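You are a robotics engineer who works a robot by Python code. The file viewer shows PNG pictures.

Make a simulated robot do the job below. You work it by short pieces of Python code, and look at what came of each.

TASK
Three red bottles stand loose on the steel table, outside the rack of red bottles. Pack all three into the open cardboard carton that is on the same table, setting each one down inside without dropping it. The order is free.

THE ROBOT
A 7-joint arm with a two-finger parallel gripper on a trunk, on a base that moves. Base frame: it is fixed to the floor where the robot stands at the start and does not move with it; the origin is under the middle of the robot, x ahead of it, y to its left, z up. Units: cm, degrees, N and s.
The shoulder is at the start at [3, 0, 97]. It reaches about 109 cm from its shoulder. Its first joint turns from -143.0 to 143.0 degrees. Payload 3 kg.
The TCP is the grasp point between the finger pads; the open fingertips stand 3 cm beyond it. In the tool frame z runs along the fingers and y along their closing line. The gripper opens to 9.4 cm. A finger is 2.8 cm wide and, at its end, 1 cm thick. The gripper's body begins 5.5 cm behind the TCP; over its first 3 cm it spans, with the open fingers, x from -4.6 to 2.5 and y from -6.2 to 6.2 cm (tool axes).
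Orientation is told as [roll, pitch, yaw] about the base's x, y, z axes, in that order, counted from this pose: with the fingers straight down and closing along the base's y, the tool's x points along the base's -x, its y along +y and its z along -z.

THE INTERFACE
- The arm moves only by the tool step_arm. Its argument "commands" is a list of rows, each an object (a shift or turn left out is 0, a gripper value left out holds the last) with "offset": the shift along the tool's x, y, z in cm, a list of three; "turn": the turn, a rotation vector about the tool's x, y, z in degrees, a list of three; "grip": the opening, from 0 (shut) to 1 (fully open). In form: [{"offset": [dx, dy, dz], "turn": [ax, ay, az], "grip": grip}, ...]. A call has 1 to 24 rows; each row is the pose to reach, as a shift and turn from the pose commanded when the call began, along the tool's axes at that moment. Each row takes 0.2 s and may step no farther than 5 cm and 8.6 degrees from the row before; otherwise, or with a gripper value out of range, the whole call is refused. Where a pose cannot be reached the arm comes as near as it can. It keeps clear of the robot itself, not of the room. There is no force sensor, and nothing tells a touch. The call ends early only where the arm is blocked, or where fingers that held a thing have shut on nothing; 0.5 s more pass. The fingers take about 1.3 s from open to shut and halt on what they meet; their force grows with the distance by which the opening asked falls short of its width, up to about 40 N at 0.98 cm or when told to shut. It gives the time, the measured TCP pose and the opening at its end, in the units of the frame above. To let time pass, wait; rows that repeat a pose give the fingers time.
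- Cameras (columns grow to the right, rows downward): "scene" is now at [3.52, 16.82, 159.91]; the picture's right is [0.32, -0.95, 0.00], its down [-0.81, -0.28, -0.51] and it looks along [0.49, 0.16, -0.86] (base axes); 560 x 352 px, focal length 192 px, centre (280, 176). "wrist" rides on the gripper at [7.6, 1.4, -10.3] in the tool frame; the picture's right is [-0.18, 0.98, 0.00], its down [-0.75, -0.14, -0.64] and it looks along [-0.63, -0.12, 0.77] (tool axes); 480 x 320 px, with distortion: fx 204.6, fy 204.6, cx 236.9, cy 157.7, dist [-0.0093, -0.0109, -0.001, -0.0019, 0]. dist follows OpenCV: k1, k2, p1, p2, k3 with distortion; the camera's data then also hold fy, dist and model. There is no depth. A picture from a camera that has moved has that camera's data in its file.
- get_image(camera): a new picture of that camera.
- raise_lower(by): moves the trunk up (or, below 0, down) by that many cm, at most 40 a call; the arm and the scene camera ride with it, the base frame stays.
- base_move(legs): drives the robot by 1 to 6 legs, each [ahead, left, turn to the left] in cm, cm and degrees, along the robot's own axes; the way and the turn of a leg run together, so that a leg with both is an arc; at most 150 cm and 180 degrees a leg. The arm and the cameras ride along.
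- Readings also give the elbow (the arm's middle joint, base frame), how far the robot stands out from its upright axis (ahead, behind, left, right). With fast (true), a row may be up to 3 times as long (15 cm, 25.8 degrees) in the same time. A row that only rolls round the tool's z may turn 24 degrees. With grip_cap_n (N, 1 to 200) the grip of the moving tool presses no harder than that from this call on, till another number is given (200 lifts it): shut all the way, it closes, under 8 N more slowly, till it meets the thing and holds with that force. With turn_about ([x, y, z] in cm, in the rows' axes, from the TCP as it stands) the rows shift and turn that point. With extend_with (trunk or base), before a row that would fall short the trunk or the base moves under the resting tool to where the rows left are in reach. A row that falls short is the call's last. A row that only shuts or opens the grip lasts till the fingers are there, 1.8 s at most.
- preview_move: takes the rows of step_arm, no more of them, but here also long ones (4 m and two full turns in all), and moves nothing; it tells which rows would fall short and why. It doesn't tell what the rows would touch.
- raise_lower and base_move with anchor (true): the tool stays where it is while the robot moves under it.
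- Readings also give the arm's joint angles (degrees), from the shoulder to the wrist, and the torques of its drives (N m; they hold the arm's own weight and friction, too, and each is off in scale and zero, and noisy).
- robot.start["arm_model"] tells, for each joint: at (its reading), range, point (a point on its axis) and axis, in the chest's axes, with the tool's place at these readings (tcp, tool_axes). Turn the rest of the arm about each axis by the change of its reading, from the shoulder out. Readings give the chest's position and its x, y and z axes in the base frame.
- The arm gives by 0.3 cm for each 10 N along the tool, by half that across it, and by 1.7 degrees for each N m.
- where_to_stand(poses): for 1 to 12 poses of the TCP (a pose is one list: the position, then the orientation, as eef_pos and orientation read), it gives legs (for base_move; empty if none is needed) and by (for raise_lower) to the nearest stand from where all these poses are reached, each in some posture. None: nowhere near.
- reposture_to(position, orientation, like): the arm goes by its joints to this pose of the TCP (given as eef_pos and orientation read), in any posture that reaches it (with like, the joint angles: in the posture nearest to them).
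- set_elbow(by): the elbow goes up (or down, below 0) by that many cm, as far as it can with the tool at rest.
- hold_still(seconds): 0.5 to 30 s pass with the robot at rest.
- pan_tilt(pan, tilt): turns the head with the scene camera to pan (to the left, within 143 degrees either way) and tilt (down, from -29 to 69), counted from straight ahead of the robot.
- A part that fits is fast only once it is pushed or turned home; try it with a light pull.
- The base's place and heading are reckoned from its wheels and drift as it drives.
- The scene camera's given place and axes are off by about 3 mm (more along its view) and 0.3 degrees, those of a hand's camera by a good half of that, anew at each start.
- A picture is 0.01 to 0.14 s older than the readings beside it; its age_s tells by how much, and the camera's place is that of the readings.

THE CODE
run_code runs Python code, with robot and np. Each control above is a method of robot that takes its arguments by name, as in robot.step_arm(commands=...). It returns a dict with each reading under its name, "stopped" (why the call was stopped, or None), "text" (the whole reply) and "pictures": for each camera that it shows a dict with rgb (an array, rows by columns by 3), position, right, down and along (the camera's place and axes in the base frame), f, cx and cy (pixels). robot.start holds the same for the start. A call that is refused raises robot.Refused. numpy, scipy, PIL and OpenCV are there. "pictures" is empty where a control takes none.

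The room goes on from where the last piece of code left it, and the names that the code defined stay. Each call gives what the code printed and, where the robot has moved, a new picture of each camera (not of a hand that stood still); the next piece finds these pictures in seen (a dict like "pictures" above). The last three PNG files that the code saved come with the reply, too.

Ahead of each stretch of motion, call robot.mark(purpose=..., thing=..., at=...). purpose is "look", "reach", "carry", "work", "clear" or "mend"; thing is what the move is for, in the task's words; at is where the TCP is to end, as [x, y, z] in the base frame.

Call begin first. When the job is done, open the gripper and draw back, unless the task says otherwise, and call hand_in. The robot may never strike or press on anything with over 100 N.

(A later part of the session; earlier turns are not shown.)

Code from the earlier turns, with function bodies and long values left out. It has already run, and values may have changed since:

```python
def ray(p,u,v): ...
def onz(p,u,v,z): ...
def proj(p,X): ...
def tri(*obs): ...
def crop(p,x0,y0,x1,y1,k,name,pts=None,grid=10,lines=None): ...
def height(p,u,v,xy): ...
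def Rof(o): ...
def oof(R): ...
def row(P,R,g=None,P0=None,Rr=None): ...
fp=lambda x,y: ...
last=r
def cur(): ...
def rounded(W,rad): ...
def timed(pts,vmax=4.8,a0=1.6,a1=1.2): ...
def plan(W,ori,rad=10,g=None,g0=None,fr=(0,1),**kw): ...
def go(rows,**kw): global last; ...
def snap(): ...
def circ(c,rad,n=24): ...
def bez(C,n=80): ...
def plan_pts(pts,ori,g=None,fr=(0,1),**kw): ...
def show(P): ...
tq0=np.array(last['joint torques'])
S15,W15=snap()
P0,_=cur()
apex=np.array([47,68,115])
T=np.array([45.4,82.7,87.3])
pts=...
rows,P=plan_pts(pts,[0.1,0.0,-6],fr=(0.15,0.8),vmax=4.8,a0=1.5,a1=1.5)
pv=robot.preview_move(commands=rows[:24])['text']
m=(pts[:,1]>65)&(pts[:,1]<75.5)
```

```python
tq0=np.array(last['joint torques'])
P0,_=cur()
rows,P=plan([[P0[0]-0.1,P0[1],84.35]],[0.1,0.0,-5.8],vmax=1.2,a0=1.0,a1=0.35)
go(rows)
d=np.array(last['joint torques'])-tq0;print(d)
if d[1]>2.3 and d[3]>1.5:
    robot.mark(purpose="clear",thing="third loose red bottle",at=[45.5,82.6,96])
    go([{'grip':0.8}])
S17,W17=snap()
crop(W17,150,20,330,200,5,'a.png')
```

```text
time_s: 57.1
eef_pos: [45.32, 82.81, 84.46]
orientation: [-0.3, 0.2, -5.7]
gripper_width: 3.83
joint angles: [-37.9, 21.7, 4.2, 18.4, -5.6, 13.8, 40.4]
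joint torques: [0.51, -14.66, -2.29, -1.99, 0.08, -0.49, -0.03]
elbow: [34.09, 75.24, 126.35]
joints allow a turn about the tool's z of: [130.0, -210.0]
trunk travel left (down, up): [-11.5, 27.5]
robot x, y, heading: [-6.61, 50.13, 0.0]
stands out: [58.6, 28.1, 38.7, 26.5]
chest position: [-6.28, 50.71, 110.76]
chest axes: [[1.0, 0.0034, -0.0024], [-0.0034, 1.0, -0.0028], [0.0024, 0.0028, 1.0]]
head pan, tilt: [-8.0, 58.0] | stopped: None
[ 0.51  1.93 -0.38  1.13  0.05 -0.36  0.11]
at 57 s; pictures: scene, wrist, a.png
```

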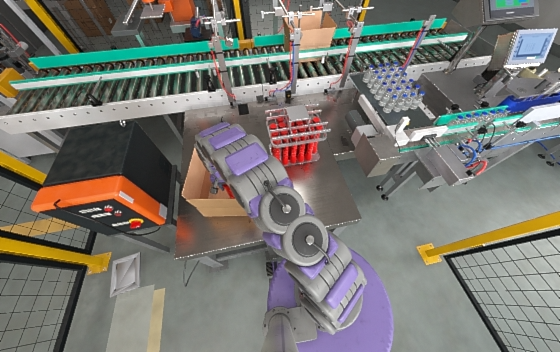

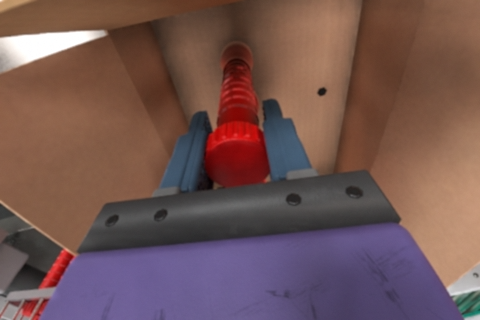

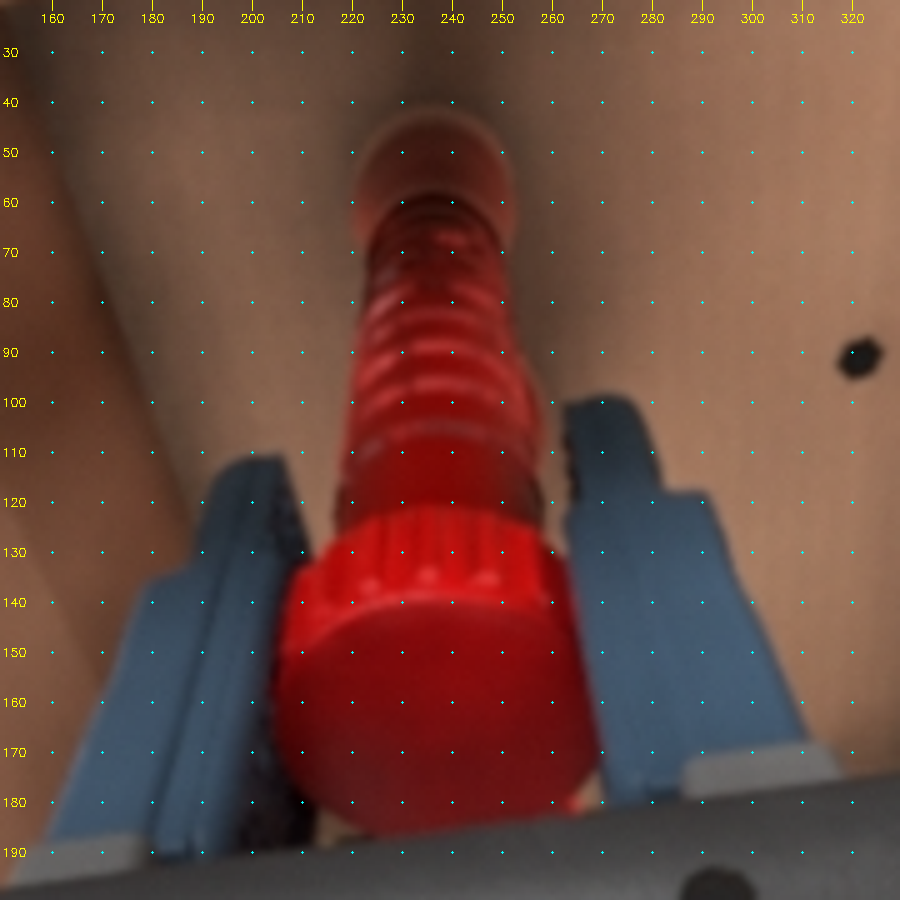

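```python
robot.mark(purpose="clear",thing="third loose red bottle",at=[44,52,104])
go([{'grip':0.8}])
S18,W18=snap()
crop(W18,150,20,330,200,5,'a.png')
```

```text
time_s: 57.8
eef_pos: [45.25, 82.84, 84.43]
orientation: [-0.2, 0.2, -6.1]
gripper_width: 7.53
joint angles: [-37.9, 21.7, 4.3, 18.4, -5.5, 13.8, 40.5]
joint torques: [0.36, -16.54, -1.92, -3.48, 0.04, -0.04, -0.1]
elbow: [34.28, 75.06, 126.51]
joints allow a turn about the tool's z of: [130.0, -210.0]
trunk travel left (down, up): [-11.5, 27.5]
robot x, y, heading: [-6.61, 50.13, 0.0]
stands out: [58.6, 28.1, 38.6, 26.5]
chest position: [-6.27, 50.71, 110.76]
chest axes: [[1.0, 0.0035, -0.0025], [-0.0035, 1.0, -0.0028], [0.0025, 0.0028, 1.0]]
head pan, tilt: [-8.0, 58.0] | stopped: None
at 58 s; pictures: scene, wrist, a.png
```

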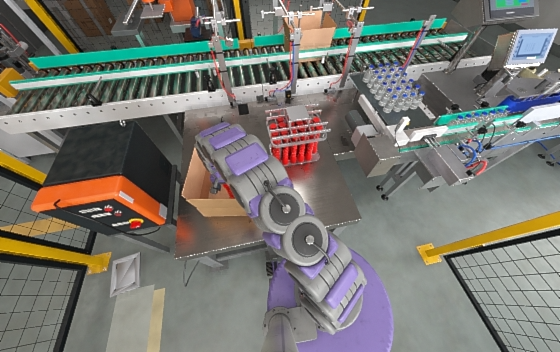

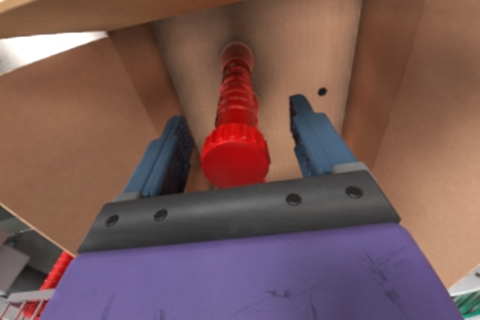

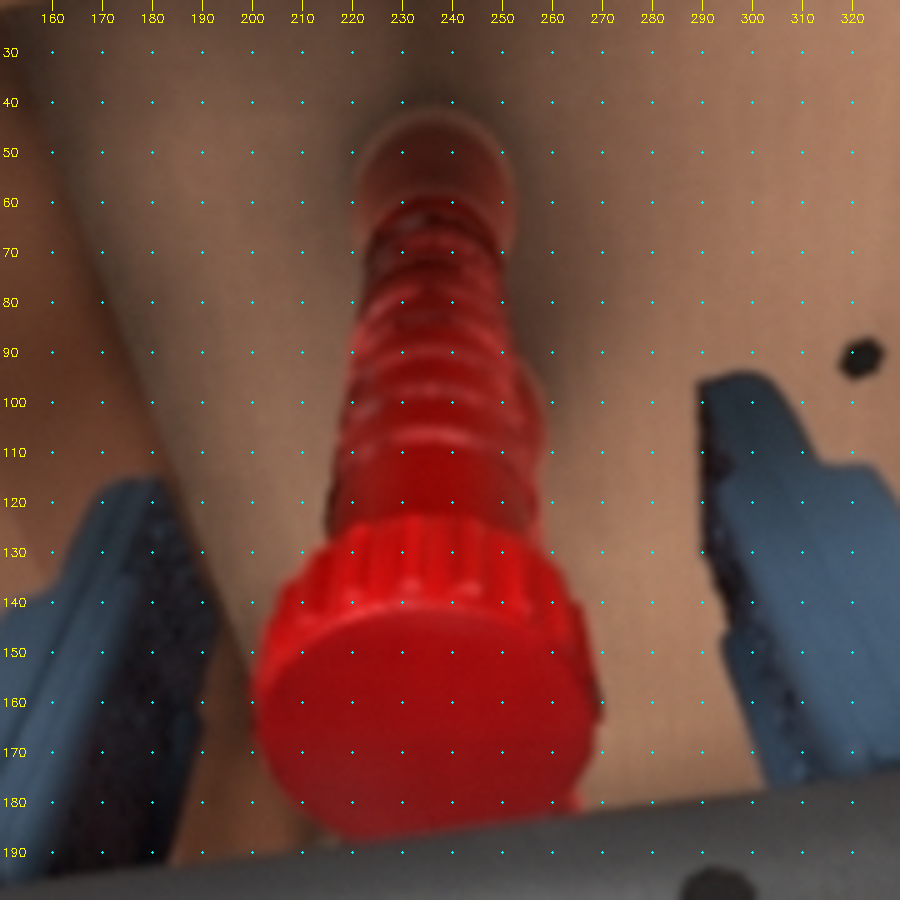

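```python
P0,_=cur()
T=np.array([45,48,103.])
pts=np.vstack([[P0+[0,0,6]],bez([P0+[0,0,6],P0+[0,0,17],T+[0,22,0],T])])
rows,P=plan_pts(pts,[0,0,-6],vmax=4.6,a0=1.3,a1=1.3)
for rw,p in zip(rows,P): rw['grip']=0.8 if p[2]<93 else 1.0
pv=robot.preview_move(commands=rows)['text'];print(pv)
if 'every' in pv:
    robot.mark(purpose="clear",thing="carton with the three red bottles",at=T.tolist())
    go(rows)
S19,W19=snap()
crop(S19,172,100,372,225,7,'a.png')
crop(S19,172,125,272,225,10,'b.png',lines=[circ([59.8,81.2,85.9],2),circ([52.3,81.8,85.9],2),circ([45.3,82.7,85.9],2),[[75.74,95.64,88.65],[73.24,69.31,88.36]],[[40.17,100.5,63],[37.31,72.88,62.3]]])
```

```text
every row is in reach
time_s: 61.6
eef_pos: [45.23, 47.92, 102.76]
orientation: [0.1, 0.0, -6.2]
gripper_width: 9.4
joint angles: [-8.5, 10.2, 15.0, 24.6, -32.8, 17.4, 20.0]
joint torques: [-0.51, -13.19, -4.49, -2.69, 0.17, 0.0, -0.07]
elbow: [29.06, 43.86, 142.59]
joints allow a turn about the tool's z of: [190.0, -200.0]
trunk travel left (down, up): [-11.5, 27.5]
robot x, y, heading: [-6.61, 50.13, 0.0]
stands out: [57.7, 28.0, 26.6, 26.5]
chest position: [-6.34, 50.49, 110.72]
chest axes: [[1.0, 0.0034, -0.0023], [-0.0034, 1.0, -0.0002], [0.0023, 0.0002, 1.0]]
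head pan, tilt: [-8.0, 58.0] | stopped: None
at 62 s; pictures: scene, wrist, a.png, b.png
```

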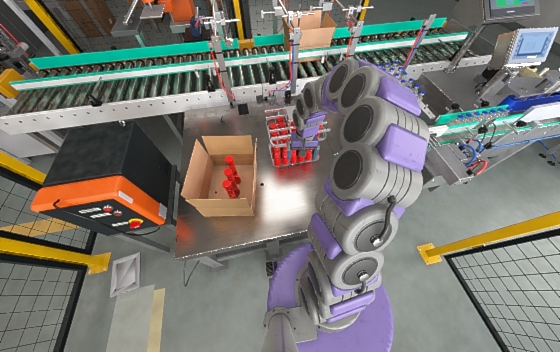

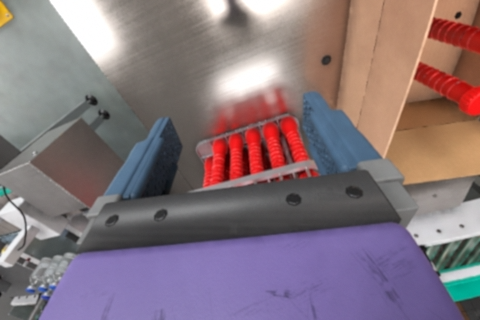

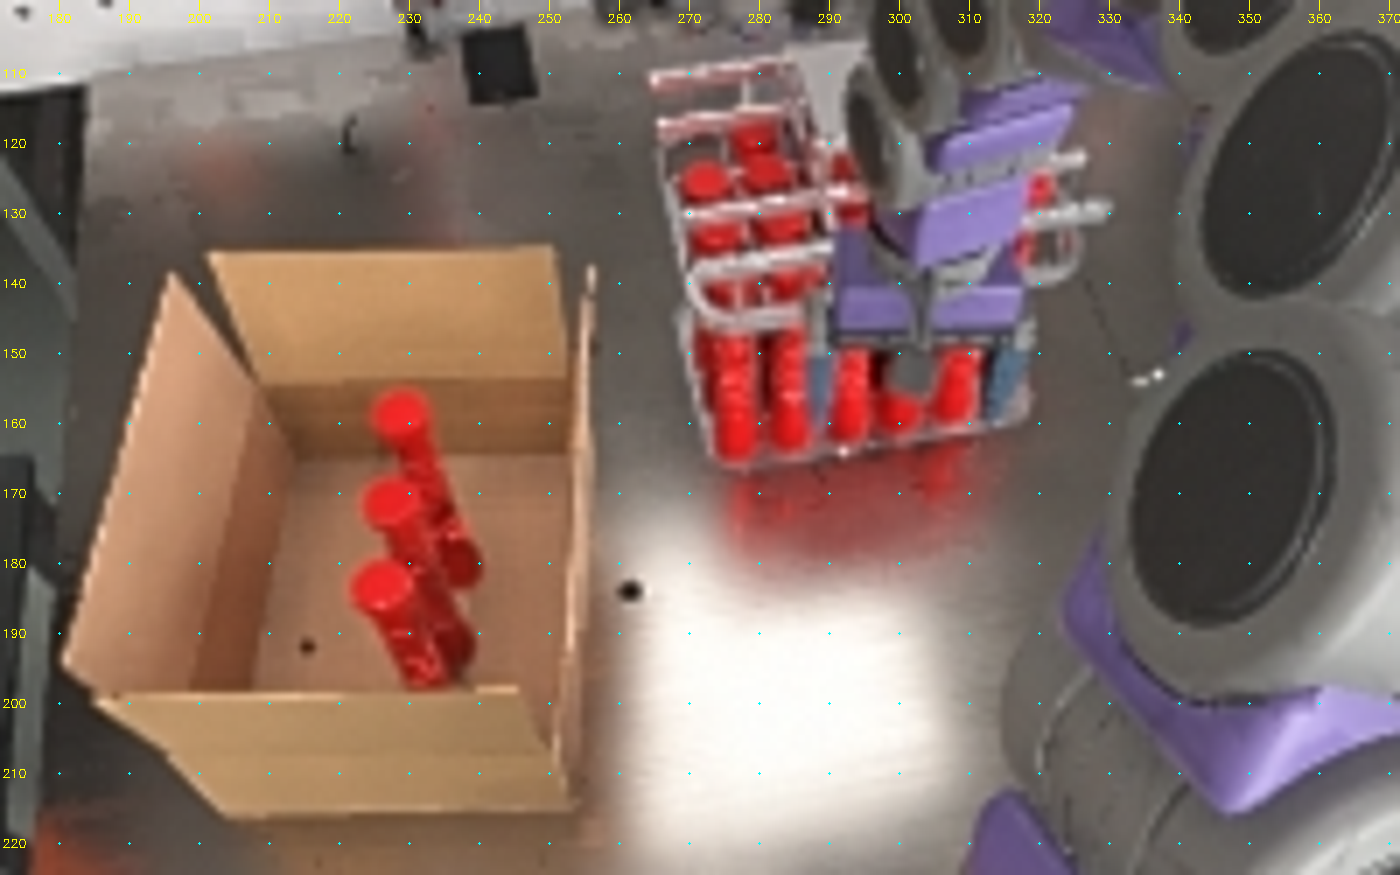

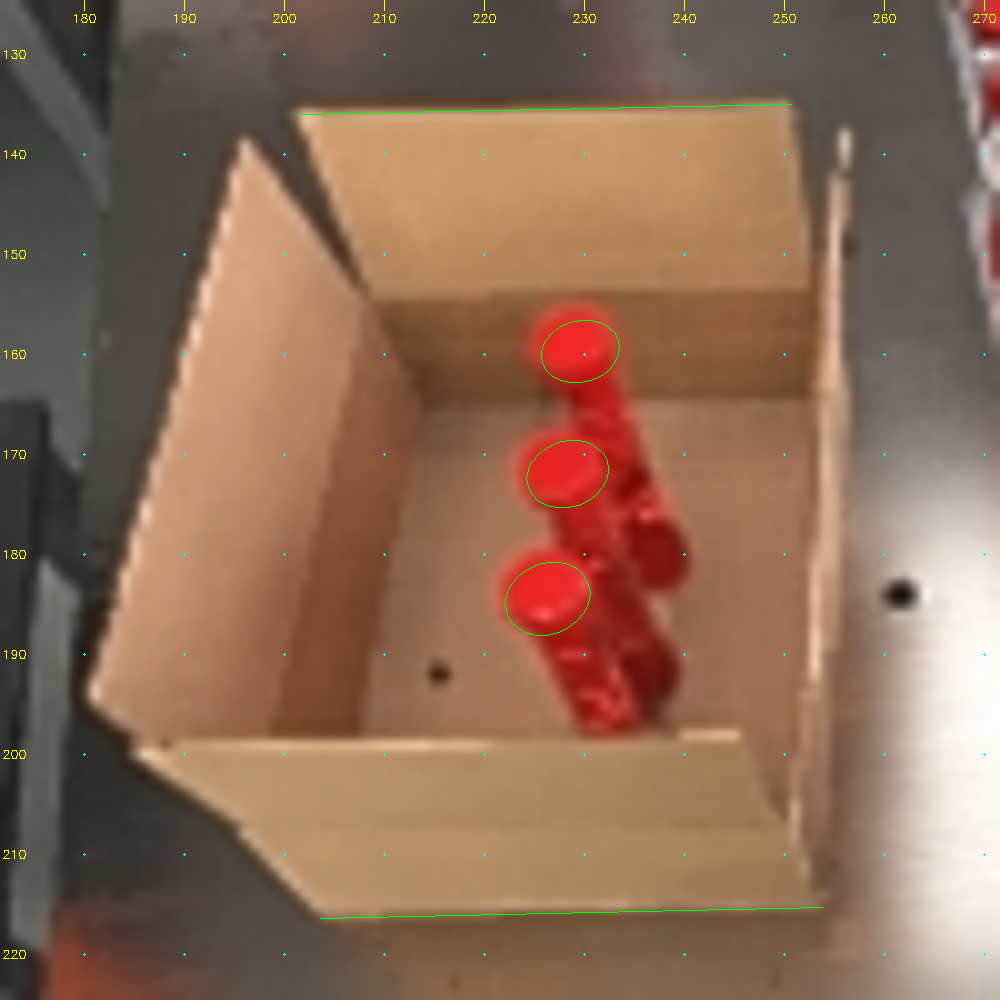

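Request:
hand_in()

```text
Handed in.
```

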